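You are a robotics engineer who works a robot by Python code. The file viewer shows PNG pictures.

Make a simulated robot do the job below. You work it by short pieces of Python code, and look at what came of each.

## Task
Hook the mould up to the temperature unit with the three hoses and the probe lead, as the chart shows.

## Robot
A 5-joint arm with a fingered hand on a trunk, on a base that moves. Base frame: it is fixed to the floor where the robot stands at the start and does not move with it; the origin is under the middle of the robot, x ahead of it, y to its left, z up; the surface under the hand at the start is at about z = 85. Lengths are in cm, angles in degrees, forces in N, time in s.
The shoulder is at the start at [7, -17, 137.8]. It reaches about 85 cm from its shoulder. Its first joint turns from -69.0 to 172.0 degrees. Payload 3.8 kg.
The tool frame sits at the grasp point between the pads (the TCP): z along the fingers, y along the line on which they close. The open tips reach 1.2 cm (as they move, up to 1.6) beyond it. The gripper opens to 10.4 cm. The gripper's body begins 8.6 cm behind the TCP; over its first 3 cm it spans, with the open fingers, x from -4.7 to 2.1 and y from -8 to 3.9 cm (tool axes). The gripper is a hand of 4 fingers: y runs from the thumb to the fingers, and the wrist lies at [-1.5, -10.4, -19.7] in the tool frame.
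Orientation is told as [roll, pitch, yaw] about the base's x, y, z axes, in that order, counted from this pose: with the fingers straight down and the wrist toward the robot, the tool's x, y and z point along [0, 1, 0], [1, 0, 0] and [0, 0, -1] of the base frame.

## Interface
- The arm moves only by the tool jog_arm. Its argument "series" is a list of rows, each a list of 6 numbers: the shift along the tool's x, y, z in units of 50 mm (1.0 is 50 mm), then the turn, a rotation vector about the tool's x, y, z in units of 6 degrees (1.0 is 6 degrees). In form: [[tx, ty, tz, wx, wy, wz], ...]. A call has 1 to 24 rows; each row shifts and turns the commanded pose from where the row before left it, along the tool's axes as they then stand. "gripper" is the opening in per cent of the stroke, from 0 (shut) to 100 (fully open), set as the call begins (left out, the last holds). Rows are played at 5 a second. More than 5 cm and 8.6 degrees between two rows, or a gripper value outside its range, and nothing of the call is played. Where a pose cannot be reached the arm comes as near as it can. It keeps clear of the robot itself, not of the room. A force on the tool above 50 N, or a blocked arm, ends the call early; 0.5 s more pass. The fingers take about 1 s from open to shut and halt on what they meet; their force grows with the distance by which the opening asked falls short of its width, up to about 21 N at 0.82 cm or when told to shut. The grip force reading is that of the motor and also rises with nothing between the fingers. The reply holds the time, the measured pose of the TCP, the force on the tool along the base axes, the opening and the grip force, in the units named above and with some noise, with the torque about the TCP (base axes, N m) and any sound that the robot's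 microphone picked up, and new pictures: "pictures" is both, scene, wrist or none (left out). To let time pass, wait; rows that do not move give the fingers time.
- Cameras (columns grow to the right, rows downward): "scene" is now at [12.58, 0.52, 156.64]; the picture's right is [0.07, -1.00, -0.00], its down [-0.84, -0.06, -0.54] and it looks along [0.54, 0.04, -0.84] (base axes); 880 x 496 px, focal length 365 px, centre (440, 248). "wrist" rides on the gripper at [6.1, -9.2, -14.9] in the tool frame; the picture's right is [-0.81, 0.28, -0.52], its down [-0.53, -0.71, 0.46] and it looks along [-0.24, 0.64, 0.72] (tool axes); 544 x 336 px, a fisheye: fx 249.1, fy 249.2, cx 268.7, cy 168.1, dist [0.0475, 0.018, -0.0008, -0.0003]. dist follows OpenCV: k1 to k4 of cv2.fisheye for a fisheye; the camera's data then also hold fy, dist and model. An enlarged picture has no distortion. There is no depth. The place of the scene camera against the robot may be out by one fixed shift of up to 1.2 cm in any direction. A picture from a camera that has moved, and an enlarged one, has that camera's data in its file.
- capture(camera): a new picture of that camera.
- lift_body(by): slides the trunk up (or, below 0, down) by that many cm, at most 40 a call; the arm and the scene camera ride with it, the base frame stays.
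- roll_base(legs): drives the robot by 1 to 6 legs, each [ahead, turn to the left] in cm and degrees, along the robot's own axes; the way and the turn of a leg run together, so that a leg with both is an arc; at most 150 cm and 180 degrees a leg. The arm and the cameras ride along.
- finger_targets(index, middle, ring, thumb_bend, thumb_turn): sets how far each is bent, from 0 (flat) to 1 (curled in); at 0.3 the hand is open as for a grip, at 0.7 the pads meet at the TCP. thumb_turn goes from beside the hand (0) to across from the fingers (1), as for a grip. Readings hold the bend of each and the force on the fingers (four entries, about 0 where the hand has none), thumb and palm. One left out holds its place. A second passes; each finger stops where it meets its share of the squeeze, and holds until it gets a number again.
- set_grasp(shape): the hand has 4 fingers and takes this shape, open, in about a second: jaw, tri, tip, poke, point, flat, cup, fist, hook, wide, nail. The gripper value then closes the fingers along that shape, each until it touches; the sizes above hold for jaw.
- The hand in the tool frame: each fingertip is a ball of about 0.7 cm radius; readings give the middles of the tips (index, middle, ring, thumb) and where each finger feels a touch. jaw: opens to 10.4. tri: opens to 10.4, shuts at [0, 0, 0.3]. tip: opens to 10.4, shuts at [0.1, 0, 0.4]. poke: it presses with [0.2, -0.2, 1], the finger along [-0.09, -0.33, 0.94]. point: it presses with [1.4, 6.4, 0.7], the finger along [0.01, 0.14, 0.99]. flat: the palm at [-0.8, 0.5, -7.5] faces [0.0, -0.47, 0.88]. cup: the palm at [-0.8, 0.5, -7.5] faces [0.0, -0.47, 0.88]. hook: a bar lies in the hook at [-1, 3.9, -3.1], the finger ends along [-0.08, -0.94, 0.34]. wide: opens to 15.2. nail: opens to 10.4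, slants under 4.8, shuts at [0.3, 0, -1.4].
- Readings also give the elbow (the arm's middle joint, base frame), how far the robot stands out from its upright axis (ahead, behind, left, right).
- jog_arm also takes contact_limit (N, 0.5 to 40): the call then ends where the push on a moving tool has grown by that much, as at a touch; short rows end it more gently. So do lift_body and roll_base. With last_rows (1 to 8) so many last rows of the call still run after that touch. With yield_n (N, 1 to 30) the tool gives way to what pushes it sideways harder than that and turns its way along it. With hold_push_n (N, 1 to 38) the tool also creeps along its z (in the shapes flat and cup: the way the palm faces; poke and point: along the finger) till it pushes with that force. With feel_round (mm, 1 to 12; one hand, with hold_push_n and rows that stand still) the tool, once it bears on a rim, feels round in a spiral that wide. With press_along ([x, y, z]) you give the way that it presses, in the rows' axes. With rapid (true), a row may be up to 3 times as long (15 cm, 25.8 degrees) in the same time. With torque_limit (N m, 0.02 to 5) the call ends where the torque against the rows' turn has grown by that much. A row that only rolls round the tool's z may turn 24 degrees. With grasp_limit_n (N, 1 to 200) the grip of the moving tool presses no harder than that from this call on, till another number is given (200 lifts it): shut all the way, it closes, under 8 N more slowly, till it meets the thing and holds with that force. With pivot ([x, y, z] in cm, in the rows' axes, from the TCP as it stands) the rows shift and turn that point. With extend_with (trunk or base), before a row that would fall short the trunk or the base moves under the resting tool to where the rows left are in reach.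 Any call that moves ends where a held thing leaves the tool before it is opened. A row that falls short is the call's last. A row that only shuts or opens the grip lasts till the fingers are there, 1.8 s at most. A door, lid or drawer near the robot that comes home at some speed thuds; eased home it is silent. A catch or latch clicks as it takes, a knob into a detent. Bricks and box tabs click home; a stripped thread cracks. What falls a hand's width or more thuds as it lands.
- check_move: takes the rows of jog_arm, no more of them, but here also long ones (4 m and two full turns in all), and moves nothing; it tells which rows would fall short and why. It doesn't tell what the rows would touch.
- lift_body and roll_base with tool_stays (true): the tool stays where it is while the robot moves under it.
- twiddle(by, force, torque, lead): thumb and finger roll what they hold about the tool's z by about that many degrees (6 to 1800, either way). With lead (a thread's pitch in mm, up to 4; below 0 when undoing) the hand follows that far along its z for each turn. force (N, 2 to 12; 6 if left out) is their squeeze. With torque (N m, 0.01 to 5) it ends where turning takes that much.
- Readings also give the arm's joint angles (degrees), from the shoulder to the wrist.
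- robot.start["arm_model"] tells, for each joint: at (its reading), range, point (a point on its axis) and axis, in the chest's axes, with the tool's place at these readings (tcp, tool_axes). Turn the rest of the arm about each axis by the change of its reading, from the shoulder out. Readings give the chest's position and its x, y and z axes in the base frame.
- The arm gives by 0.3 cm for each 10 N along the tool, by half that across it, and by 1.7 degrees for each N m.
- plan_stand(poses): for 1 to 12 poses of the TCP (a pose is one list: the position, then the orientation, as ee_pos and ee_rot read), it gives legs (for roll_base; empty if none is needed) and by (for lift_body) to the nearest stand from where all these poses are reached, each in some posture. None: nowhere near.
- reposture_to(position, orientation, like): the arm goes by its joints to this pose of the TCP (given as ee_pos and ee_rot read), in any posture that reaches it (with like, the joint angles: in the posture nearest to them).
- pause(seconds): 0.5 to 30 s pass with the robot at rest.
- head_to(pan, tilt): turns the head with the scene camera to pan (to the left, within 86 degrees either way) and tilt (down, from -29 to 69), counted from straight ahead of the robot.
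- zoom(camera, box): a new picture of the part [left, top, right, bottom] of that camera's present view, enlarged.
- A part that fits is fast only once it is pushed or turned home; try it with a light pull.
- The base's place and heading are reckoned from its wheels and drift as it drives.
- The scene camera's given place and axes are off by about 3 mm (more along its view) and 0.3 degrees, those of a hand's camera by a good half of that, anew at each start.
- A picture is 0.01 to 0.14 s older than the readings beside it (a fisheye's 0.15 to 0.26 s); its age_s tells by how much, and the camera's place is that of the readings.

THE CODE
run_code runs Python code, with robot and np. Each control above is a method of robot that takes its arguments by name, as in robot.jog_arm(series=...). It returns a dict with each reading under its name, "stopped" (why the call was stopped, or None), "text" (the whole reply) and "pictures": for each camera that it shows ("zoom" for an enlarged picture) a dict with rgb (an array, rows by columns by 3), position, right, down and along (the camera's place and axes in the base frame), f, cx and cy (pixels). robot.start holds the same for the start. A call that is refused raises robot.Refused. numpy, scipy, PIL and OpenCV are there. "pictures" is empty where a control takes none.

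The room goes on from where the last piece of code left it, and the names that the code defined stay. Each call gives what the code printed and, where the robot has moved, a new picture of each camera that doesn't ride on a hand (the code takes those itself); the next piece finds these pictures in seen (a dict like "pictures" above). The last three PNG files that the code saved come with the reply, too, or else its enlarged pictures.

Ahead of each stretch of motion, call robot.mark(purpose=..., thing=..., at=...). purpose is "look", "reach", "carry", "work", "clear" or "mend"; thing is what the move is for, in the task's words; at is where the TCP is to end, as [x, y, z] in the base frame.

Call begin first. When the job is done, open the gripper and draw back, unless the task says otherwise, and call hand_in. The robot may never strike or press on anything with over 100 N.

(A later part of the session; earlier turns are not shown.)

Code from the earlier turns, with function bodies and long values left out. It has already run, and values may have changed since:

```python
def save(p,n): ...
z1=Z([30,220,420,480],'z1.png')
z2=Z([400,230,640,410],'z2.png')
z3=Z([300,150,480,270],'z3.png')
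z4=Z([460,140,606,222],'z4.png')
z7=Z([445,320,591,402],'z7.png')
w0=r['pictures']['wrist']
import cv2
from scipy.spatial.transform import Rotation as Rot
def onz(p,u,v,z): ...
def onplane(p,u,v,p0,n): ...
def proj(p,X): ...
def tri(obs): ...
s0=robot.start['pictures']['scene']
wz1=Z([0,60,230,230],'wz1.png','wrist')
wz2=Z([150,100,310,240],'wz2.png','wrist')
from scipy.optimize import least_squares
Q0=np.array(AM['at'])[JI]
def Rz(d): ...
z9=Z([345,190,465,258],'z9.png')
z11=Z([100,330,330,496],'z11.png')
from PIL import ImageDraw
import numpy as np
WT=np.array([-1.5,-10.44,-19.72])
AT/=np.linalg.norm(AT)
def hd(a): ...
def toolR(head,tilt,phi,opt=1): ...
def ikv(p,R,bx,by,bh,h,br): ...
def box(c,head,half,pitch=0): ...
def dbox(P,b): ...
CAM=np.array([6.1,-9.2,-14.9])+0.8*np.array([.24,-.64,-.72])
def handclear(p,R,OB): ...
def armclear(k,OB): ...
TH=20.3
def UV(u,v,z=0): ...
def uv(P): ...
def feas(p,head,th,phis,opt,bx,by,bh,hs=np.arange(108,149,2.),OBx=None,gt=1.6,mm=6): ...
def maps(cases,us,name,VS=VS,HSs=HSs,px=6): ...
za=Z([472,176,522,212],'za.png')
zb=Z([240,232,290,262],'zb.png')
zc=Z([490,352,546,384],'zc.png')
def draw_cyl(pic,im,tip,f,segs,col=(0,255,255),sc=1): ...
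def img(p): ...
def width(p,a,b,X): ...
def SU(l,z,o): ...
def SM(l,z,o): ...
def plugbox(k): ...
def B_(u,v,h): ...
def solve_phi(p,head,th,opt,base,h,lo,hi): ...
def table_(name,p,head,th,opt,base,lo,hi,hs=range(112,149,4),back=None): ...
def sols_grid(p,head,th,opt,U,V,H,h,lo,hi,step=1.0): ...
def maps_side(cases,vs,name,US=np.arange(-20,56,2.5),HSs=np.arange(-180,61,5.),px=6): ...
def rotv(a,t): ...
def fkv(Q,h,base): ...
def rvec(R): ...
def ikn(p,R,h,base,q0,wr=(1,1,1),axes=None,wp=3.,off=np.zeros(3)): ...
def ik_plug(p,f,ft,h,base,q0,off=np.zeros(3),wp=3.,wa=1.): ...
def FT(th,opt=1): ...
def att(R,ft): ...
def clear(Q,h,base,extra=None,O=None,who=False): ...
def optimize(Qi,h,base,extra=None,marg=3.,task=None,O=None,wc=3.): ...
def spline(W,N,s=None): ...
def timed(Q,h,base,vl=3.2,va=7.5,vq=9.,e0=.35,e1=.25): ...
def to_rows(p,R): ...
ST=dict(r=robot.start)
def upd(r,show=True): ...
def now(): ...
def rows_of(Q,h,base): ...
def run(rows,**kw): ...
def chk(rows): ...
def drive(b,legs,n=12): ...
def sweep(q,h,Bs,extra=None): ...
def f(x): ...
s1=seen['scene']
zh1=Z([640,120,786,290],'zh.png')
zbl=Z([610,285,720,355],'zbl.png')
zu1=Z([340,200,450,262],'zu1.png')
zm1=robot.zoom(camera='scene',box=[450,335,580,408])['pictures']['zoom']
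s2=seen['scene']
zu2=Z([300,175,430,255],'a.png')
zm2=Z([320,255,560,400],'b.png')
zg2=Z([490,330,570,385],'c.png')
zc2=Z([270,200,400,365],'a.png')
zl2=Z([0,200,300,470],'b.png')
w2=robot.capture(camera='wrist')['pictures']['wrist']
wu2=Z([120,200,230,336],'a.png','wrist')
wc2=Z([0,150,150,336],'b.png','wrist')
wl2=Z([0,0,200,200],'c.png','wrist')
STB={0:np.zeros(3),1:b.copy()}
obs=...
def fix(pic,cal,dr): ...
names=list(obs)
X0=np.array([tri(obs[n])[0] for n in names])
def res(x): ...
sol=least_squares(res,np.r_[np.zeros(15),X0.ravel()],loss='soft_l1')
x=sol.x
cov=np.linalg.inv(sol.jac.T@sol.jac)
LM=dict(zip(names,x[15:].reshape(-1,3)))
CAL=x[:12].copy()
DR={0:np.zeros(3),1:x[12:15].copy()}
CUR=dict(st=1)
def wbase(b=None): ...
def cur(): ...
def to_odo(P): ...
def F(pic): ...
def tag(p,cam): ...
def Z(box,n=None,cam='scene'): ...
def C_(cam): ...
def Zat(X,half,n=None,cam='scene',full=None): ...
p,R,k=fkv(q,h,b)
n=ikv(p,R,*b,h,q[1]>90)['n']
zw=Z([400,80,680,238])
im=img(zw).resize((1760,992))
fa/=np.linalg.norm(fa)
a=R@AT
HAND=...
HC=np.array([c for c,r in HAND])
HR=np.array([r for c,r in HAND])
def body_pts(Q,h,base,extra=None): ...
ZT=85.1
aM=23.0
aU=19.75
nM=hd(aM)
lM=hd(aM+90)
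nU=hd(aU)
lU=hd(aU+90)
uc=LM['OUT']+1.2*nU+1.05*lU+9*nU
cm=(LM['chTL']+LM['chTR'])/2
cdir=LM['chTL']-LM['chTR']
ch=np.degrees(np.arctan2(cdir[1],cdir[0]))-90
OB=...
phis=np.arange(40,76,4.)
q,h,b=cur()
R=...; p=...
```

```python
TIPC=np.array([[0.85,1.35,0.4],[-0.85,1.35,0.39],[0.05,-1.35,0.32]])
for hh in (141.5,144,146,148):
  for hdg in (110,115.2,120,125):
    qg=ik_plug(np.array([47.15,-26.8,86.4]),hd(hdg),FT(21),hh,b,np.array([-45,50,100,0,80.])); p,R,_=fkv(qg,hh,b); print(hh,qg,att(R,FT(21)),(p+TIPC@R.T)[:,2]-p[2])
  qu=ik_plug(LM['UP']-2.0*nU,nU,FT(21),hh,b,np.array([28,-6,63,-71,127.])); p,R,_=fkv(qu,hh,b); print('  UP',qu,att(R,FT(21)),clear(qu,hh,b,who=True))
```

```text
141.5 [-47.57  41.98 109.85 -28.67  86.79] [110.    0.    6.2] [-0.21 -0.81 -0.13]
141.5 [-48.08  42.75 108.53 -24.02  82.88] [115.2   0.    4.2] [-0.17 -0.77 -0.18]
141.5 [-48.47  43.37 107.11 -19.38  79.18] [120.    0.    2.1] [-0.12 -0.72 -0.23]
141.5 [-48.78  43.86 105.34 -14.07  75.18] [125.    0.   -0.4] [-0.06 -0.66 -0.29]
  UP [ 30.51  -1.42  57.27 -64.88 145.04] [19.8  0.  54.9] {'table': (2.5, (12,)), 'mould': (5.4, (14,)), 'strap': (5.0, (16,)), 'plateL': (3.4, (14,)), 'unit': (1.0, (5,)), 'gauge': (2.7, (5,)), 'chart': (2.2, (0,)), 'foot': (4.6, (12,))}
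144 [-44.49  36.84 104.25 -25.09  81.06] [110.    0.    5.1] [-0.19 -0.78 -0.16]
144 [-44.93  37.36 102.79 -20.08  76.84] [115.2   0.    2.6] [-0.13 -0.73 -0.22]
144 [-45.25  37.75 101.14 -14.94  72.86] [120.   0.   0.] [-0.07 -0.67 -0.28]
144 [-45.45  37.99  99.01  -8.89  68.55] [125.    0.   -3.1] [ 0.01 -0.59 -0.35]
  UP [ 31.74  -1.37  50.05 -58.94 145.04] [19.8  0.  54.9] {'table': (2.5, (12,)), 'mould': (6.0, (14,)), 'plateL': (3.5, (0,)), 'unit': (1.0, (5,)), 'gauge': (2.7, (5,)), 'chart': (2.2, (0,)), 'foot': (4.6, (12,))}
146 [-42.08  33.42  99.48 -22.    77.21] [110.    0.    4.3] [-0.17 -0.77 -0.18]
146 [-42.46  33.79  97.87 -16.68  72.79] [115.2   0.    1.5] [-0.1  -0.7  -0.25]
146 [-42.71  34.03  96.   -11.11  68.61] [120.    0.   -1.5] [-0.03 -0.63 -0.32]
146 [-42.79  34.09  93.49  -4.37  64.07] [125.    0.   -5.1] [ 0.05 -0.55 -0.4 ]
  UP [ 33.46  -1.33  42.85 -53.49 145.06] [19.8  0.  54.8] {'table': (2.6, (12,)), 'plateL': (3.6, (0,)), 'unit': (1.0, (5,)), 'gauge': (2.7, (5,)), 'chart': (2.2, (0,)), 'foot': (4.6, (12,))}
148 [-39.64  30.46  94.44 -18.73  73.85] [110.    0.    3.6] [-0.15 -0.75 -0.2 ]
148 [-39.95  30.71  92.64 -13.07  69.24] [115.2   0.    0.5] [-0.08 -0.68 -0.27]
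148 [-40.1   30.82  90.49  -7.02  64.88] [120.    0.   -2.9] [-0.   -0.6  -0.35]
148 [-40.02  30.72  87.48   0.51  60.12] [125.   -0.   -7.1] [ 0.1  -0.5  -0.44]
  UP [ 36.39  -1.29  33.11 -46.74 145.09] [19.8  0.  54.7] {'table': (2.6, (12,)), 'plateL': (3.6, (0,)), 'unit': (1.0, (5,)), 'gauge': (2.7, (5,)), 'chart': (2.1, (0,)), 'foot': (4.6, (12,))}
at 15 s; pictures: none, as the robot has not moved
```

```python
for db in (-4,-6,-8,-10):
  bb=b+[0,0,db]
  for hdg in (115.2,118):
    qg=ik_plug(np.array([47.15,-26.8,86.5]),hd(hdg),FT(21),h,bb,np.array([-45,50,100,0,80.])); p,R,_=fkv(qg,h,bb); print(db,qg,att(R,FT(21)),(p+TIPC@R.T)[:,2]-p[2],clear(qg,h,bb,who=True))
  qu=ik_plug(LM['UP']-2.0*nU,nU,FT(21),h,bb,np.array([28,-6,63,-71,127.])); p,R,_=fkv(qu,h,bb); print('  UP',qu,att(R,FT(21)),clear(qu,h,bb,who=True))
  qu=ik_plug(LM['UP']-4.2*nU,nU,FT(21),h,bb,qu); p,R,_=fkv(qu,h,bb); print('  pre',qu,att(R,FT(21)),clear(qu,h,bb,who=True))
```

```text
-4 [-44.43  38.15 108.34 -23.07  73.77] [115.2   0.   -0.2] [-0.07 -0.67 -0.28] {'table': (1.8, (13,)), 'plateR': (4.2, (5,))}
-4 [-44.72  38.51 107.37 -19.88  71.63] [118.    0.   -1.7] [-0.03 -0.63 -0.32] {'table': (1.9, (13,)), 'plateR': (4.5, (11,))}
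  UP [ 32.13  -4.85  53.31 -61.18 142.63] [19.8  0.  57.4] {'table': (2.4, (12,)), 'mould': (5.2, (14,)), 'strap': (5.3, (16,)), 'plateL': (3.2, (0,)), 'unit': (1.0, (5,)), 'gauge': (1.9, (5,)), 'chart': (3.0, (0,)), 'foot': (4.5, (12,))}
  pre [ 27.47  -6.05  60.43 -62.63 142.78] [19.8 -0.  59.1] {'table': (2.3, (12,)), 'mould': (4.1, (1,)), 'strap': (3.9, (15,)), 'plateL': (1.3, (1,)), 'unit': (3.2, (5,)), 'gauge': (3.0, (5,)), 'chart': (3.2, (0,)), 'foot': (3.3, (12,))}
-6 [-42.72  35.74 107.96 -22.02  69.16] [115.2   0.   -2.5] [-0.01 -0.61 -0.34] {'table': (1.9, (13,)), 'plateR': (4.4, (5,))}
-6 [-43.04  36.08 106.87 -18.5   67.02] [118.    0.   -4.2] [ 0.03 -0.57 -0.38] {'table': (1.9, (13,)), 'plateR': (4.5, (11,))}
  UP [ 33.03  -6.53  51.1  -59.36 141.46] [19.8  0.  58.5] {'table': (2.3, (12,)), 'mould': (5.1, (14,)), 'strap': (5.4, (15,)), 'plateL': (3.1, (0,)), 'unit': (1.0, (5,)), 'gauge': (1.6, (5,)), 'chart': (3.3, (0,)), 'foot': (4.4, (12,))}
  pre [ 28.2   -7.74  58.5  -60.97 141.46] [19.8 -0.  60.2] {'table': (2.2, (12,)), 'mould': (3.9, (1,)), 'strap': (3.8, (15,)), 'plateL': (1.3, (1,)), 'unit': (3.2, (5,)), 'gauge': (2.8, (5,)), 'chart': (3.5, (0,)), 'foot': (3.2, (12,))}
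-8 [-41.13  33.32 107.43 -20.58  64.58] [115.2   0.   -4.9] [ 0.05 -0.55 -0.4 ] {'table': (1.9, (13,)), 'plateR': (4.7, (11,))}
-8 [-41.47  33.63 106.18 -16.63  62.41] [118.   0.  -7.] [ 0.1  -0.5  -0.44] {'table': (2.0, (13,)), 'plateR': (4.5, (11,))}
  UP [ 34.    -8.19  48.66 -57.5  140.33] [19.8  0.  59.5] {'table': (2.2, (12,)), 'mould': (5.1, (14,)), 'strap': (5.4, (15,)), 'plateL': (3.0, (0,)), 'unit': (1.0, (5,)), 'gauge': (1.3, (5,)), 'chart': (3.6, (0,)), 'foot': (4.3, (12,))}
  pre [ 28.97  -9.4   56.43 -59.31 140.17] [19.8 -0.  61.2] {'table': (2.1, (12,)), 'mould': (3.8, (1,)), 'strap': (3.9, (15,)), 'plateL': (1.2, (1,)), 'unit': (3.2, (5,)), 'gauge': (2.6, (5,)), 'chart': (3.8, (0,)), 'foot': (3.1, (12,))}
-10 [-39.66  30.87 106.7  -18.64  60.  ] [115.2   0.   -7.5] [ 0.11 -0.49 -0.46] {'table': (2.0, (13,)), 'plateR': (4.7, (11,))}
-10 [-40.    31.14 105.23 -14.17  57.77] [118.    0.   -9.9] [ 0.16 -0.43 -0.51] {'table': (2.0, (13,)), 'plateR': (4.5, (11,))}
  UP [ 35.08  -9.82  45.97 -55.58 139.24] [19.8  0.  60.5] {'table': (2.2, (12,)), 'mould': (5.0, (14,)), 'strap': (5.5, (15,)), 'plateL': (2.8, (0,)), 'unit': (1.0, (5,)), 'gauge': (1.1, (5,)), 'chart': (3.9, (0,)), 'foot': (4.3, (12,))}
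  pre [ 29.79 -11.03  54.19 -57.64 138.91] [19.8 -0.  62.2] {'table': (2.1, (12,)), 'mould': (3.8, (1,)), 'strap': (3.9, (15,)), 'plateL': (1.2, (1,)), 'unit': (3.2, (5,)), 'gauge': (2.4, (5,)), 'chart': (4.1, (1,)), 'foot': (3.0, (12,))}
at 15 s; pictures: none, as the robot has not moved
```

```python
def tips(gap): 
    y=gap/2+.7; return (np.array([[.85,y,.4],[-.85,y,.4],[0,-y,.3],[0,y+2,-2.3],[0,-y-2,-3.5]]),np.array([.7,.7,.7,1.4,1.2]))
def line_path(qe,d,h,base,n=6,wr=.25):
    """joint path whose TCP runs straight from the end pose + d to the end pose, turning as little as the arm allows"""
    pe,Re,_=fkv(qe,h,base); Q=[np.array(qe,float)]
    for t in np.linspace(0,1,n+1)[1:]: Q.append(ikn(pe+t*np.array(d,float),Re,h,base,Q[-1],wr=(wr,wr,wr),wp=3))
    return np.array(Q[::-1])
def show(Q,h,base,ft,extra=None,step=2):
    p,R,_=fkv(Q,h,base)
    for i in sorted(set(list(range(0,len(Q),step))+[len(Q)-1])): print(i,Q[i].round(0),p[i].round(1),att(R[i],ft),round(float(clear(Q[i],h,base,extra)),1))
    print(clear(Q,h,base,extra,who=True))
PG=np.array([47.15,-26.8,86.45])
robot.mark(purpose='reach',thing='probe lead',at=to_odo(PG))
upd(robot.roll_base(legs=[[0,-6]]))
q,h,b=cur(); print(b)
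qg=ik_plug(PG,hd(115.2),FT(21),h,b,np.array([-45,40,105,-20,70.])); La=line_path(qg,[0,0,4],h,b); show(La,h,b,FT(21),tips(3.4),3)
Qp=optimize(spline([q,La[0]],16),h,b,tips(4.6),marg=4.5); Qp=timed(Qp,h,b); show(Qp,h,b,FT(21),tips(4.6)); chk(rows_of(Qp,h,now()[2]))
```

```text
t 16.1 stop None pos [62.07, -6.51, 120.6] rot [17.4, -36.1, 51.6] F [-0.4, -1.1, -0.6] gap 4.65 gf 0.1 q [-17.9  78.9 124.1 -22.2  89.9] base [  6.64 -30.49  53.76] h 141.63
[  5.55 -30.7   52.87]
0 [-46.  44. 116. -28.  77.] [ 47.2 -26.8  90.4] [116.1  -0.   -0.7] 4.0
3 [-44.  39. 112. -25.  72.] [ 47.2 -26.8  88.4] [115.7   0.1  -1.9] 2.0
6 [-42.  35. 108. -22.  68.] [ 47.2 -26.8  86.5] [115.2   0.   -2.7] 0.1
{'table': (0.1, (6, 15)), 'mould': (6.0, (0, 14)), 'plateR': (4.0, (0, 14))}
0 [-18.  79. 124. -22.  90.] [ 61.3  -7.6 120.5] [138.5  -3.  -36.1] 15.1
2 [-21.  77. 123. -25.  88.] [ 61.5  -9.4 116.8] [136.   -4.5 -32.4] 13.0
4 [-27.  74. 122. -28.  85.] [ 61.5 -12.6 111.3] [132.3  -7.  -26.7] 8.9
6 [-31.  70. 121. -31.  82.] [ 60.8 -16.2 106. ] [128.9  -9.  -21. ] 5.2
8 [-36.  65. 119. -32.  81.] [ 59.  -19.9 101.1] [125.5  -9.3 -15.2] 4.6
10 [-40.  58. 118. -33.  80.] [ 55.9 -23.2  96.6] [121.6  -7.4  -9.3] 5.2
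12 [-43.  51. 117. -31.  79.] [ 51.7 -25.6  92.9] [118.2  -4.   -4.1] 4.5
14 [-46.  45. 116. -29.  78.] [ 48.2 -26.6  90.9] [116.5  -0.9  -1.3] 4.2
15 [-46.  44. 116. -28.  77.] [ 47.2 -26.8  90.4] [116.1  -0.   -0.7] 4.0
{'table': (4.0, (15, 15)), 'mould': (5.9, (15, 14)), 'plateR': (4.0, (15, 14))}
every row is in reach
fingertips at the last pose, as now bent (base frame): [[50.4, -23.6, 90.4], [51.3, -25.1, 89.8], [49.5, -30.0, 94.7], [45.4, -27.2, 90.1]]
at 16 s; pictures: scene
```

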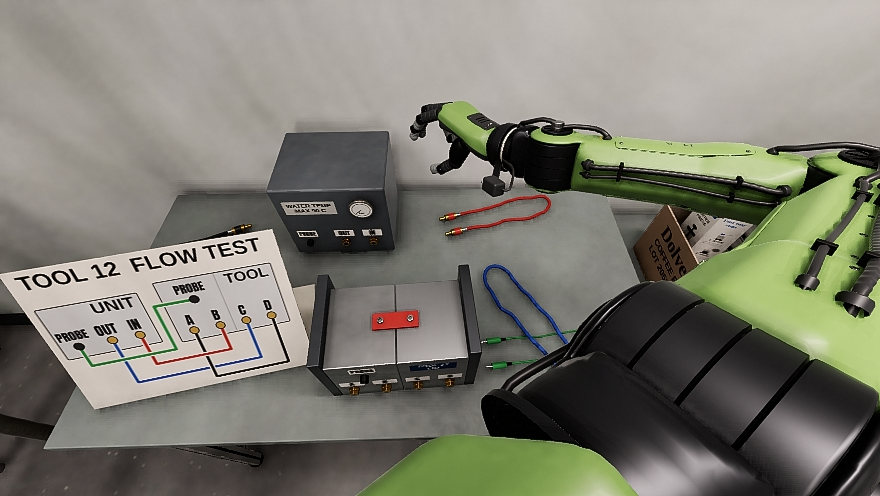

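```python
def patch(pic,X,e1,e2,s1,s2,res):
    a=np.arange(-s1,s1+1e-6,res); c=np.arange(-s2,s2+1e-6,res); P=X+a[None,:,None]*e1+c[:,None,None]*e2
    m=proj(pic,P.reshape(-1,3)).reshape(len(c),len(a),2).astype(np.float32)
    g=cv2.cvtColor(np.asarray(pic['rgb']).astype(np.uint8),cv2.COLOR_RGB2GRAY)
    return cv2.remap(g,m[...,0]-.5,m[...,1]-.5,cv2.INTER_LINEAR)
DN=np.array([0,0,-1.]); cdn=-(0.5*hd(ch)+[0,0,.866])
PAT=dict(wt=((LM['wtTL']+LM['wtBR'])/2,-lU,DN,5.8,2.4,F(zu2)),pr=((LM['prTL']+LM['prBR'])/2,-lU,DN,2.5,1.4,F(zu2)),inl=(LM['inTR']+2.2*lU+1.1*DN,-lU,DN,2.5,1.4,F(zu2)),
 strap=((LM['boltL']+LM['boltR'])/2+.5*DN,-lM,-nM,4.5,2.1,F(zm2)),
 chR=(LM['chTR']+6*hd(ch+90)+3.2*cdn,-hd(ch+90),cdn,5,2.5,F(zl2)),chL=(LM['chTL']-7*hd(ch+90)+3.2*cdn,-hd(ch+90),cdn,5,2.5,F(zl2)))
def reloc(keys=('wt','pr','inl','strap','chR','chL'),sr=2.5,cam='scene',apply=True):
    full=C_(cam); O=[]
    for k_ in keys:
        X,e1,e2,s1,s2,ref=PAT[k_]; u,v=proj(F(full),X)[0]
        if not(10<u<full['rgb'].shape[1]-10 and 10<v<full['rgb'].shape[0]-10): continue
        z=Zat(X,45,None,cam,full); res=.04
        T=patch(ref,X,e1,e2,s1,s2,res); I=patch(F(z),X,e1,e2,s1+sr,s2+sr,res); M=cv2.matchTemplate(I,T,cv2.TM_CCOEFF_NORMED); _,mx,_,(i,j)=cv2.minMaxLoc(M)
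        X2=X+(i*res-sr)*e1+(j*res-sr)*e2; print('  ',k_,round(mx,2),round(i*res-sr,2),round(j*res-sr,2),end=';')
        if mx>.6: O.append((z,X,proj(F(z),X2)[0]))
    st=CUR['st']; d0=DR[st].copy()
    def f(d): return np.concatenate([(proj(fix(z,CAL,d),X)[0]-u_)*np.linalg.norm(X-z['position'])/z['f'] for z,X,u_ in O]+[(d-d0)*.01])
    r=least_squares(f,d0,loss='soft_l1',f_scale=.1); print('\n drift',r.x,'res',np.abs(r.fun[:-3]).max().round(2),len(O))
    if apply: DR[st]=r.x
def new_stand():
    b=now()[2].copy(); wb=wbase(b); st=max(STB)+1; STB[st]=b; DR[st]=wb-b; CUR['st']=st
def lastpics(*ps): pass
new_stand(); reloc()
zg3=Zat(np.array([47,-26.5,85.75]),25)
q,h,b=cur(); print(b)
qg=ik_plug(PG,hd(115.2),FT(21),h,b,qg); La=line_path(qg,[0,0,4],h,b)
Qp=timed(optimize(spline([q,La[0]],16),h,b,tips(4.6),marg=4.5),h,b)
r=run(rows_of(Qp,h,b),gripper=33)
q,h,b=cur(); print(fkv(q,h,b)[0],fkv(La[0],h,b)[0],r['fingertips'])
wg=Zat(np.array([47,-26.5,85.75]),55,'a.png','wrist')
im=img(wg); draw_cyl(F(wg),im,LM['g1f']+1.4*hd(115.2),hd(115.2),[(0,.18),(1.4,.65),(4.55,.65)]); im.save('a.png')
im=img(zg3); draw_cyl(F(zg3),im,LM['g1f']+1.4*hd(115.2),hd(115.2),[(0,.18),(1.4,.65),(4.55,.65)]); im.save('b.png')
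```

```text
wt 0.98 0.14 -0.02;   pr 0.98 0.14 -0.02;   inl 0.99 0.14 0.02;   strap 0.93 0.1 0.02;   chR 0.97 0.1 -0.02;   chL 0.98 0.14 -0.06;
 drift [-1.05 -0.19 -0.79] res 0.02 6
[  5.59 -30.68  52.98]
t 19.6 stop None pos [48.11, -25.89, 90.43] rot [21.1, -0.6, 26.7] F [-0.5, -0.3, 0.1] gap 3.48 gf 0.0 q [-46.4  43.6 116.5 -28.3  77.2] base [  6.63 -30.43  53.76] h 141.6
    ["joints allow a turn about the tool's z of: [30.0, 0.0]"]
[ 47.1  -26.61  90.4 ] [ 47.15 -26.72  90.41] [[0.85, 2.39, 0.35], [-0.84, 2.45, 0.44], [-2.47, -0.64, -5.49], [-0.02, -2.54, 0.29]]
at 20 s; pictures: scene, a.png, b.png
```

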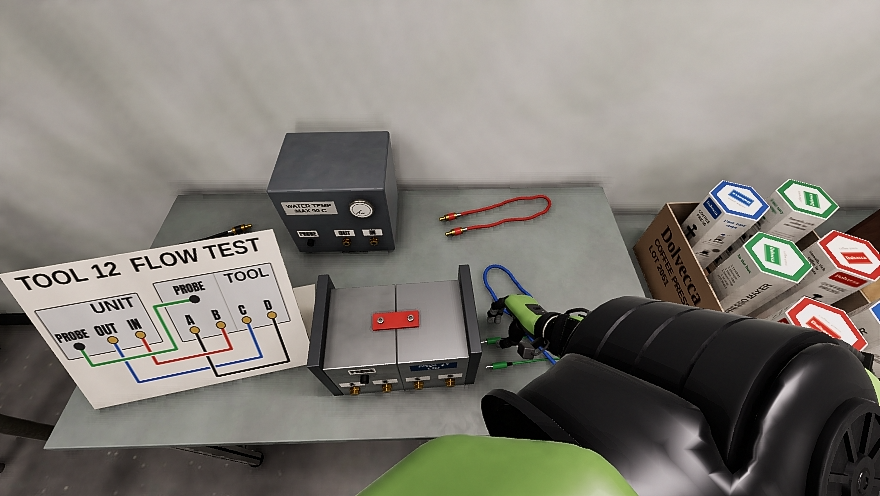

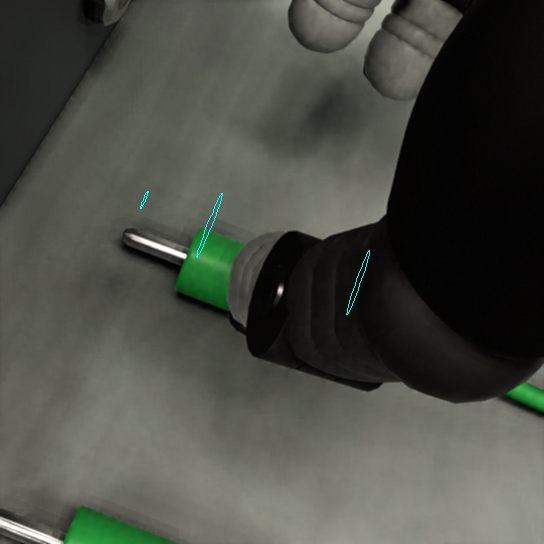

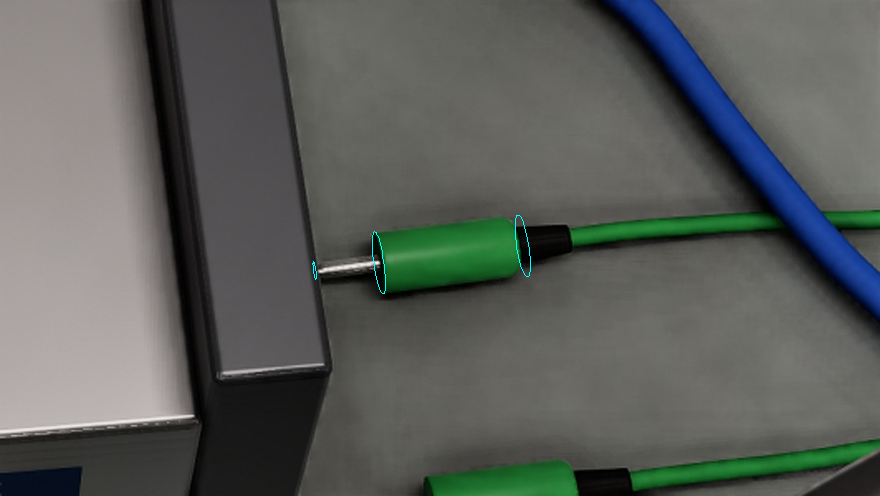

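```python
print(wg['position'],wg['age_s'])
wg=Zat(np.array([47,-26.5,85.75]),55,'a.png','wrist'); print(wg['position'],wg['age_s'])
q,h,b=now(); p,R,_=fkv(q,h,b); print(R.T@(wg['position']-p),R.T@wg['along'])
im=img(wg); draw_cyl(F(wg),im,LM['g1f']+1.4*hd(115.2),hd(115.2),[(0,.18),(1.4,.65),(4.55,.65)])
q,h,b=cur(); p,R,_=fkv(q,h,b); d=ImageDraw.Draw(im)
for t_ in ST['r']['fingertips']:
    c=p+R@np.array(t_); u,v=proj(F(wg),c)[0]; rr=wg['f']*.7/np.dot(c-F(wg)['position'],wg['along']); d.ellipse([u-rr,v-rr,u+rr,v+rr],outline=(255,0,255))
im.save('a.png')
```

```text
[ 39.75 -29.83 106.54] 0.234
[ 39.75 -29.83 106.54] 0.234
[  6.    -9.08 -15.08] [-0.24  0.64  0.73]
at 20 s; pictures: a.png
```

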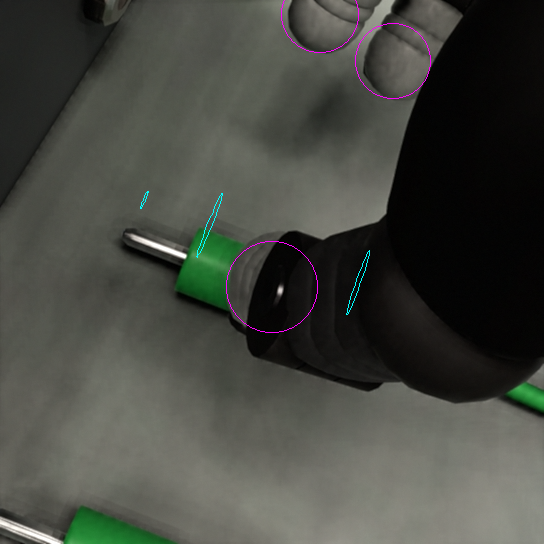

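```python
upd(robot.pause(seconds=0.5))
wg=Zat(np.array([47,-26.5,85.75]),55,'a.png','wrist'); print(wg['position'],wg['age_s'])
im=img(wg); draw_cyl(F(wg),im,LM['g1f']+1.4*hd(115.2),hd(115.2),[(0,.18),(1.4,.65),(4.55,.65)]); im.save('a.png')
zg4=Zat(np.array([47,-26.5,88]),32); im=img(zg4); d=ImageDraw.Draw(im); q,h,b=cur(); p,R,_=fkv(q,h,b)
for t_ in ST['r']['fingertips']:
    c=p+R@np.array(t_); u,v=proj(F(zg4),c)[0]; rr=zg4['f']*.7/np.dot(c-F(zg4)['position'],zg4['along']); d.ellipse([u-rr,v-rr,u+rr,v+rr],outline=(255,0,255))
im.save('b.png')
```

```text
t 20.1 stop None pos [48.12, -25.91, 90.45] rot [21.2, -0.5, 26.8] F [0.0, 0.4, 0.4] gap 3.48 gf 0.1 q [-46.5  43.8 116.6 -28.3  77.3] base [  6.64 -30.42  53.76] h 141.6
    ['mean force: [0.11, 0.19, 0.11]']
[ 39.77 -29.85 106.57] 0.245
at 20 s; pictures: scene, a.png, b.png
```

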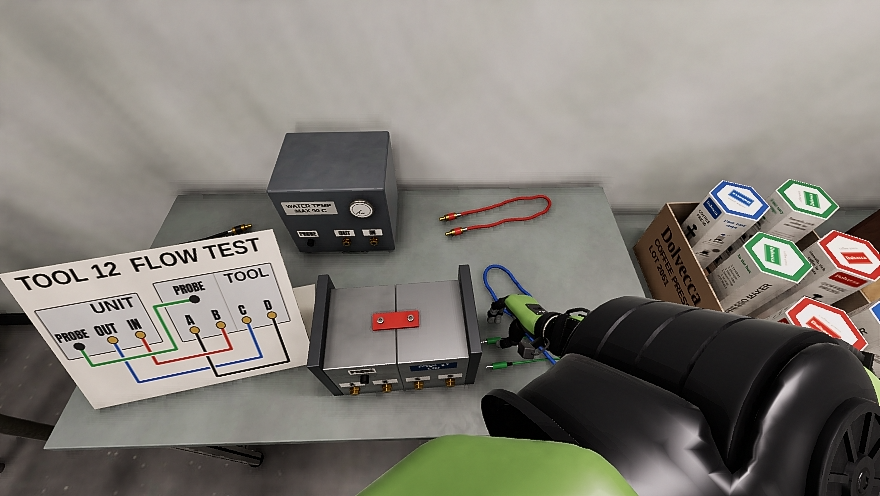

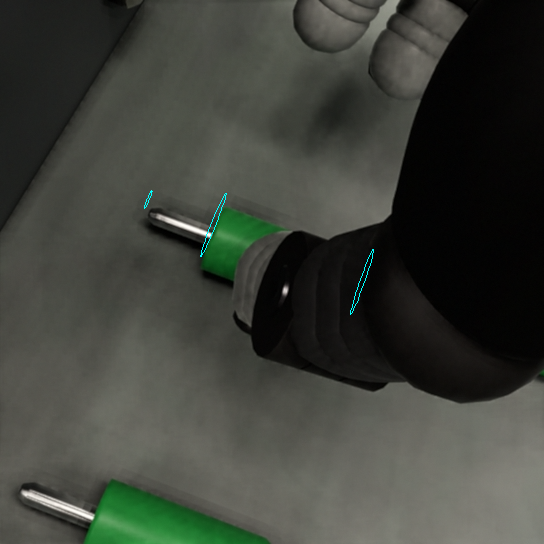

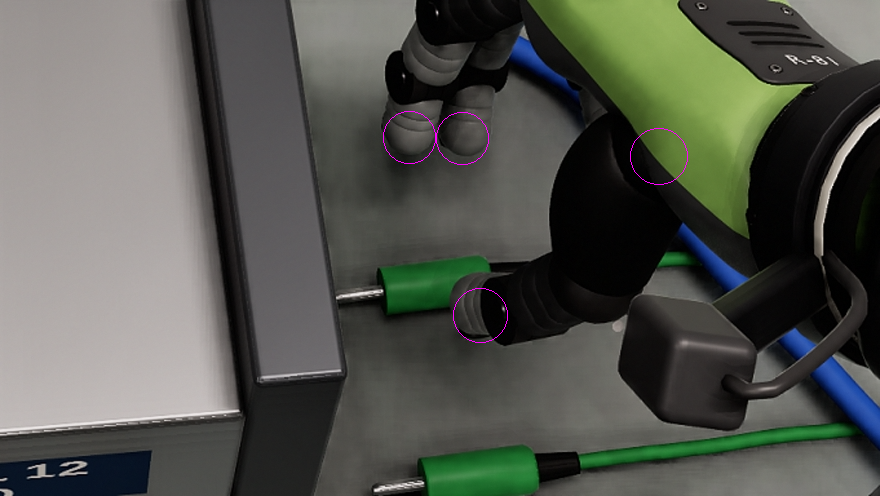

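```python
print(tri([(F(wg),149,216),(F(zg4),337,298)]),tri([(F(wg),212,238),(F(zg4),381,291)]))
q,h,b=cur()
PG=np.array([47.15,-26.8,86.0])-0.2*hd(25.2)
qg=ik_plug(PG,hd(115.2),FT(21),h,b,qg); pe,Re,_=fkv(qg,h,b); p0=fkv(q,h,b)[0]
Q=[q]
for dz in [3.9,3.3,2.7,2.1,1.6,1.25,1.0,.85,.75,.67,.59,.51,.43,.35,.27,.19,.11,.03]:
    w=np.clip((dz-1.5)/(p0[2]-pe[2]-1.5),0,1); Q.append(ikn(pe+np.r_[w*(p0-pe)[:2],dz],Re,h,b,Q[-1],wr=(.25,)*3))
r=run(rows_of(np.array(Q),h,b),contact_limit=2.5)
q,h,b=cur(); p,R,_=fkv(q,h,b); print(p,att(R,FT(21)),[(p+R@np.array(t_)).round(2) for t_ in r['fingertips']],r['finger forces'])
```

```text
(array([ 45.77, -24.03,  85.48]), array([0.12, 0.12])) (array([ 46.51, -25.13,  85.07]), array([0.11, 0.11]))
t 23.8 stop stopped in row 16: the force on the tool changed by as much as was asked; the commanded pose now lies on the row's line, as far along as the tool got pos [48.09, -26.26, 86.48] rot [20.8, -2.2, 25.9] F [-0.3, -0.6, 2.3] gap 3.51 gf 0.0 q [-42.6  35.3 107.9 -22.3  68.7] base [  6.61 -30.43  53.76] h 141.6
    ['touch: [-, [-1.28, 2.09, 1.0], -, -]', "joints allow a turn about the tool's z of: [0.0, 0.0]", "stopped in row 16: the force on the tool changed by as much as was asked; the commanded pose now lies on the row's line, as far along as the tool got"]
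[ 47.13 -26.88  86.41] [115.1  -0.2  -2.4] [array([ 48.9 , -25.03,  86.49]), array([ 49.51, -26.49,  85.99]), array([ 48.2 , -31.08,  90.64]), array([ 44.8 , -27.87,  86.03])] [0.0, 1.9, 0.0, 0.0, 0.0, 0.0]
at 24 s; pictures: scene
```

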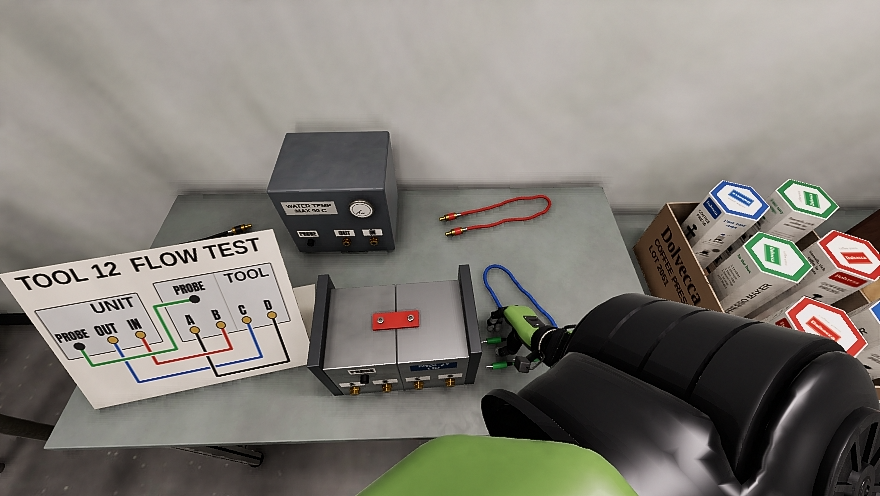

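```python
def fing(r): print('   tips',r['fingertips'],'ff',r['finger forces'],'bend',r['bend'])
r=upd(robot.jog_arm(series=[[0,0,0,0,0,0],[0,0,0,0,0,0]],gripper=0)); fing(r)
q,h,b=cur(); p,R,_=fkv(q,h,b)
wg=Zat(p,45,'a.png','wrist'); zg4=Zat(p,25,'b.png')
```

```text
t 25.7 stop None pos [48.2, -26.18, 86.52] rot [20.9, -2.4, 26.1] F [1.2, 1.1, 3.2] gap 0.54 gf 4.9 q [-42.7  35.5 107.9 -22.   68.9] base [  6.6  -30.43  53.76] h 141.6
    ['mean force: [0.68, 0.02, 2.86]', 'touch: [[0.77, 0.34, 0.69], [-0.97, 0.62, 0.84], -, [-0.05, -0.69, 0.5]]', "joints allow a turn about the tool's z of: [0.0, 0.0]"]
   tips [[0.84, 0.66, 0.33], [-0.94, 1.07, 0.35], [-2.46, -0.72, -5.87], [-0.02, -1.23, 0.29]] ff [2.3, 5.0, 0.1, 0.0, 4.5, 0.1] bend [0.7, 0.68, 0.97, 0.67, 1.0]
at 26 s; pictures: scene, a.png, b.png
```

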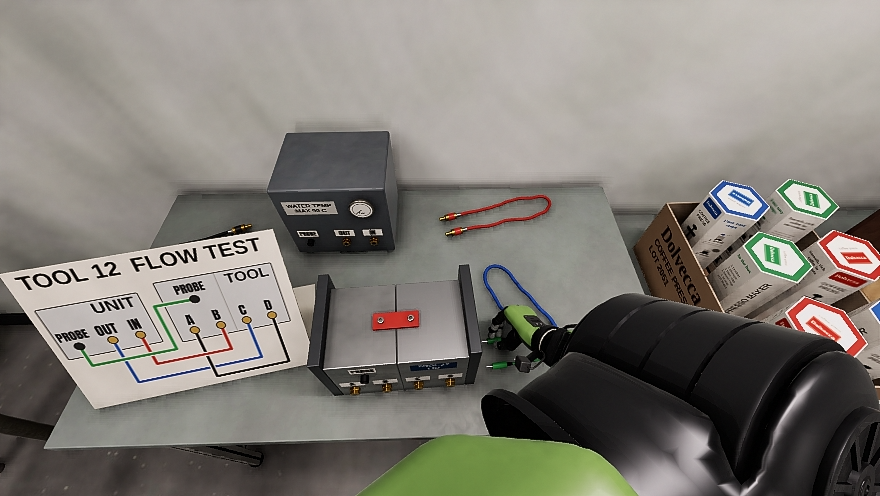

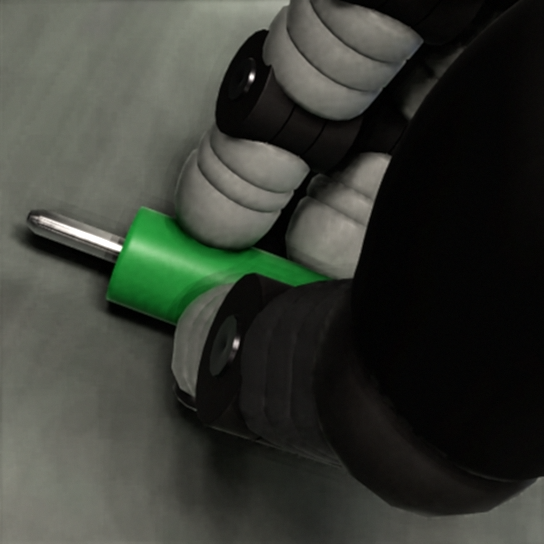

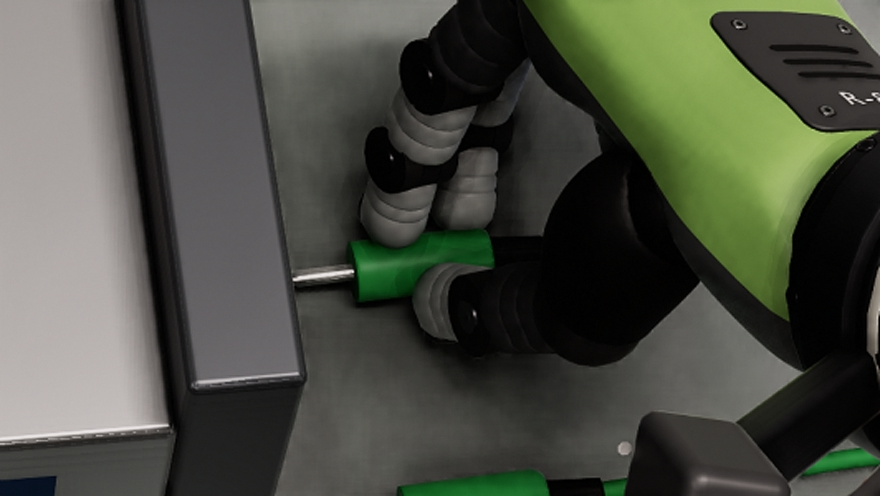

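```python
r=upd(robot.pause(seconds=1.0)); fing(r)
wg=Zat(p,45,'a.png','wrist')
```

```text
t 26.7 stop None pos [48.21, -26.15, 86.52] rot [21.0, -2.4, 26.0] F [2.0, 0.3, 2.9] gap 0.54 gf 4.7 q [-42.7  35.5 107.9 -22.1  68.8] base [  6.62 -30.43  53.76] h 141.6
    ['mean force: [1.0, 0.09, 4.18]', 'touch: [[0.77, 0.15, 0.7], [-1.02, 0.59, 0.83], -, [0.04, -0.72, 0.53]]']
   tips [[0.9, 0.59, 0.44], [-0.94, 1.07, 0.35], [-2.46, -0.72, -5.87], [-0.02, -1.23, 0.29]] ff [2.8, 4.9, 0.0, 0.0, 4.6, 0.0] bend [0.7, 0.68, 0.97, 0.66, 1.0]
at 27 s; pictures: scene, a.png
```

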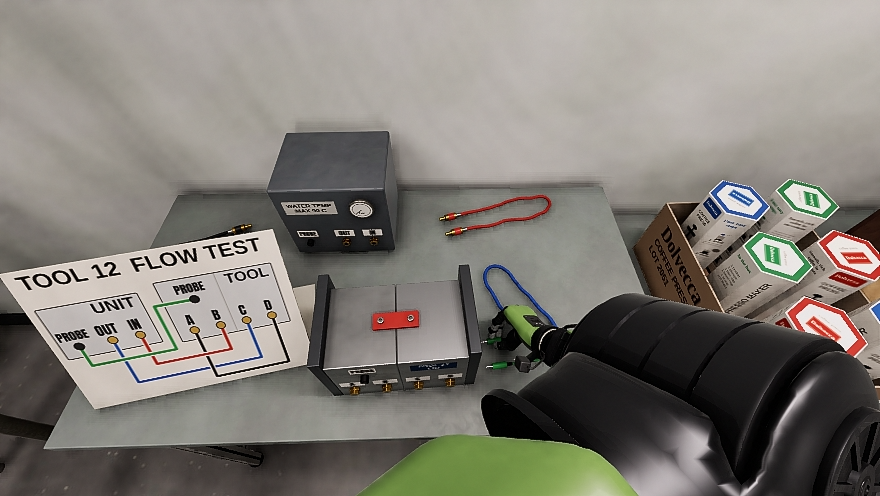

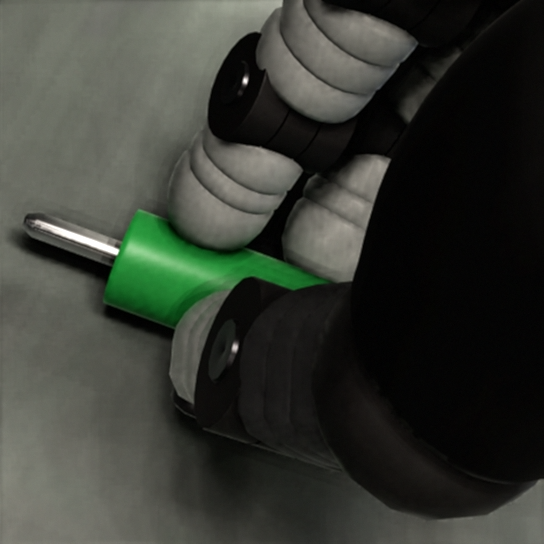

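```python
robot.mark(purpose='mend',thing='probe lead',at=to_odo(PG))
q,h,b=cur(); p,R,_=fkv(q,h,b)
Q=[q]
for dz in (0.05,0.15,0.7,1.5,2.2,2.6): Q.append(ikn(p+[0,0,dz],R,h,b,Q[-1],wr=(.25,)*3))
r=run([[0]*6]+rows_of(np.array(Q),h,b),gripper=25)
r=upd(robot.set_grasp(shape='tip')); fing(r)
q,h,b=cur(); p,R,_=fkv(q,h,b)
wg=Zat(np.array([47,-26.5,85.75]),55,'a.png','wrist'); zg4=Zat(np.array([47,-26.5,85.75]),32)
for z_,n in ((wg,'a.png'),(zg4,'b.png')):
    im=img(z_); draw_cyl(F(z_),im,LM['g1f']+1.4*hd(115.2),hd(115.2),[(0,.18),(1.4,.65),(4.55,.65)]); im.save(n)
```

```text
t 29.7 stop None pos [48.1, -26.27, 89.05] rot [21.0, -1.2, 26.7] F [0.1, 0.2, 0.5] gap 2.57 gf 0.1 q [-45.5  41.  113.5 -25.7  74.4] base [  6.66 -30.42  53.76] h 141.6
    ["joints allow a turn about the tool's z of: [0.0, 0.0]"]
t 30.6 stop None pos [48.12, -26.29, 89.03] rot [21.0, -1.2, 26.6] F [0.4, 0.4, 0.4] gap 9.88 gf 0.1 q [-45.5  41.  113.4 -25.7  74.4] base [  6.65 -30.42  53.76] h 141.6
   tips [[0.14, 5.72, 0.28], [-0.94, -0.42, -4.21], [-2.46, -0.66, -5.53], [-0.09, -5.87, 0.11]] ff [0.0, 0.0, 0.0, 0.0, 0.1, 0.0] bend [0.3, 0.91, 0.95, 0.33, 0.97]
at 31 s; pictures: scene, a.png, b.png
```

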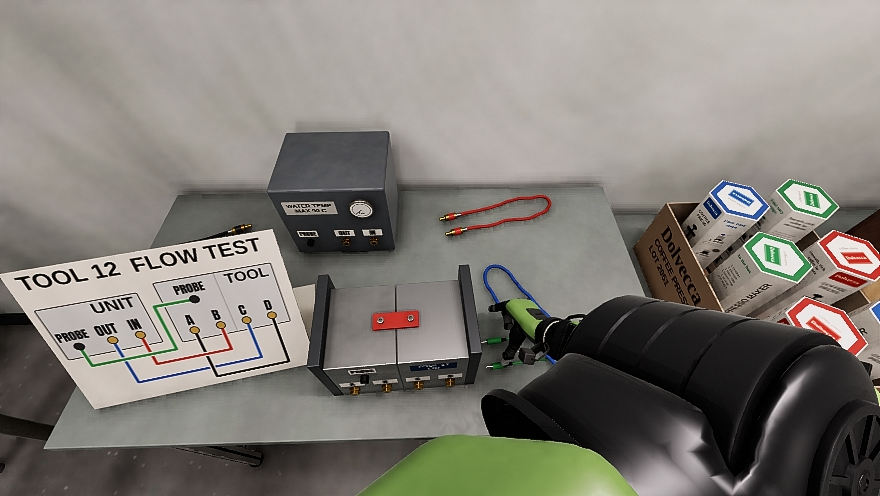

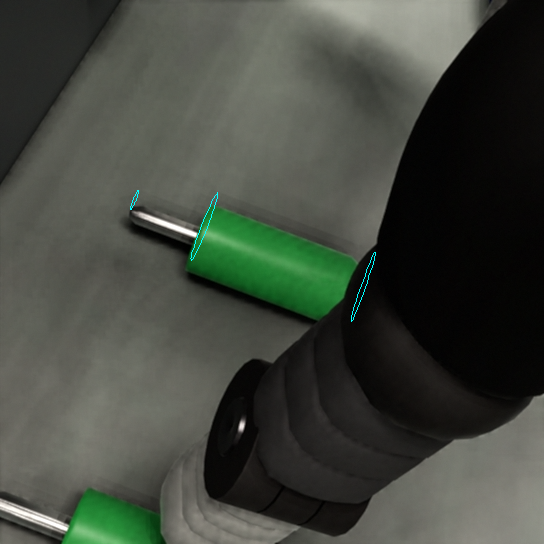

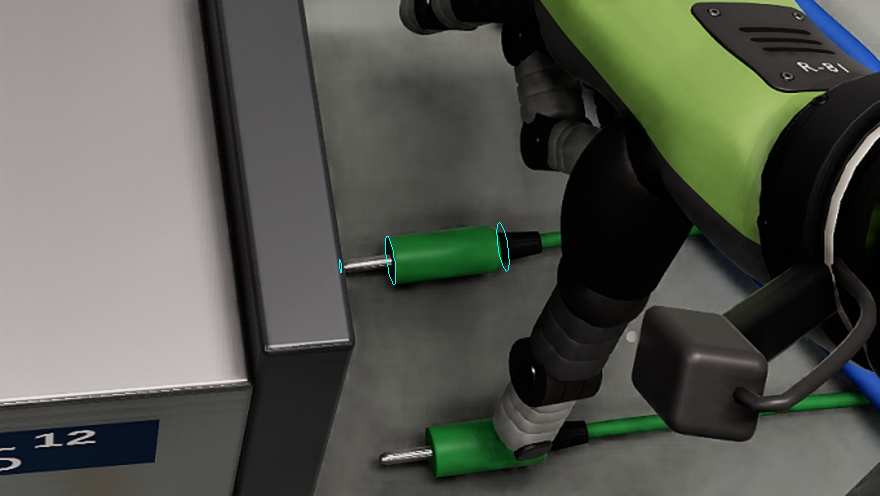

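```python
def descend(pe,hdg,th,dzs,opt=1,fade=1.5):
    q,h,b=cur(); qg=ik_plug(pe,hd(hdg),FT(th,opt),h,b,q); pe,Re,_=fkv(qg,h,b); p0,R0_,_=fkv(q,h,b); Q=[q]; dv=rvec(Re.T@R0_)
    for dz in dzs:
        w=np.clip((dz-fade)/(p0[2]-pe[2]-fade),0,1); Q.append(ikn(pe+np.r_[w*(p0-pe)[:2],dz],Re@Rot.from_rotvec(w*dv).as_matrix(),h,b,Q[-1],wr=(.25,)*3))
    return rows_of(np.array(Q),h,b)
PG=LM['g1f']-2.1*hd(115.2)-0.15*hd(25.2); PG[2]=85.95
robot.mark(purpose='reach',thing='probe lead',at=to_odo(PG))
r=run(descend(PG,115.2,22,[2.9,2.6,2.2,1.75,1.3,.95,.7,.55,.46,.38,.3,.22,.14,.06,0],fade=1.0),gripper=26,contact_limit=2.0); fing(r)
q,h,b=cur(); p,R,_=fkv(q,h,b); print(p,att(R,FT(22)),[(p+R@np.array(t_)).round(2) for t_ in r['fingertips']])
r=upd(robot.jog_arm(series=[[0,0,0,0,0,0],[0,0,0,0,0,0]],gripper=0)); fing(r)
q,h,b=cur(); p,R,_=fkv(q,h,b)
wg=Zat(p,45,'a.png','wrist'); zg4=Zat(p,25,'b.png')
```

```text
t 34.0 stop stopped in row 14: the force on the tool changed by as much as was asked; the commanded pose now lies on the row's line, as far along as the tool got pos [47.98, -26.33, 86.47] rot [22.0, -2.6, 26.2] F [-0.3, 0.2, 0.8] gap 2.71 gf 0.0 q [-43.2  35.6 107.1 -19.9  69.3] base [  6.64 -30.43  53.76] h 141.6
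    ['touch: [-, -, -, [-0.59, -2.3, 1.14]]', "joints allow a turn about the tool's z of: [0.0, 0.0]", "stopped in row 14: the force on the tool changed by as much as was asked; the commanded pose now lies on the row's line, as far along as the tool got"]
   tips [[0.0, 1.99, 0.43], [-0.86, -0.38, -4.7], [-2.46, -0.66, -5.53], [0.0, -2.18, 0.22]] ff [0.0, 0.0, 0.0, 0.0, 0.3, 0.1] bend [0.6, 0.93, 0.95, 0.6, 1.0]
[ 46.97 -27.1   86.33] [115.5  -0.1  -2.6] [array([ 48.71, -26.09,  86.02]), array([ 47.56, -29.65,  90.35]), array([ 48.07, -31.39,  90.51]), array([ 44.97, -27.96,  86.02])]
t 35.9 stop None pos [48.09, -26.23, 86.41] rot [22.0, -2.9, 26.4] F [0.4, -0.2, 3.3] gap 0.89 gf 13.1 q [-43.1  35.6 107.2 -19.9  69.4] base [  6.61 -30.43  53.76] h 141.61
    ['mean force: [-0.17, -0.08, 0.81]', 'touch: [[0.04, 0.54, 0.51], -, -, [-0.13, -0.44, 0.39]]', "joints allow a turn about the tool's z of: [0.0, 0.0]"]
   tips [[0.23, 0.84, 0.27], [-0.75, -0.32, -5.44], [-2.51, -0.7, -6.23], [-0.01, -0.88, 0.1]] ff [15.6, 0.1, 0.0, 0.0, 14.8, 0.0] bend [0.7, 0.98, 1.0, 0.68, 1.0]
at 36 s; pictures: scene, a.png, b.png
```

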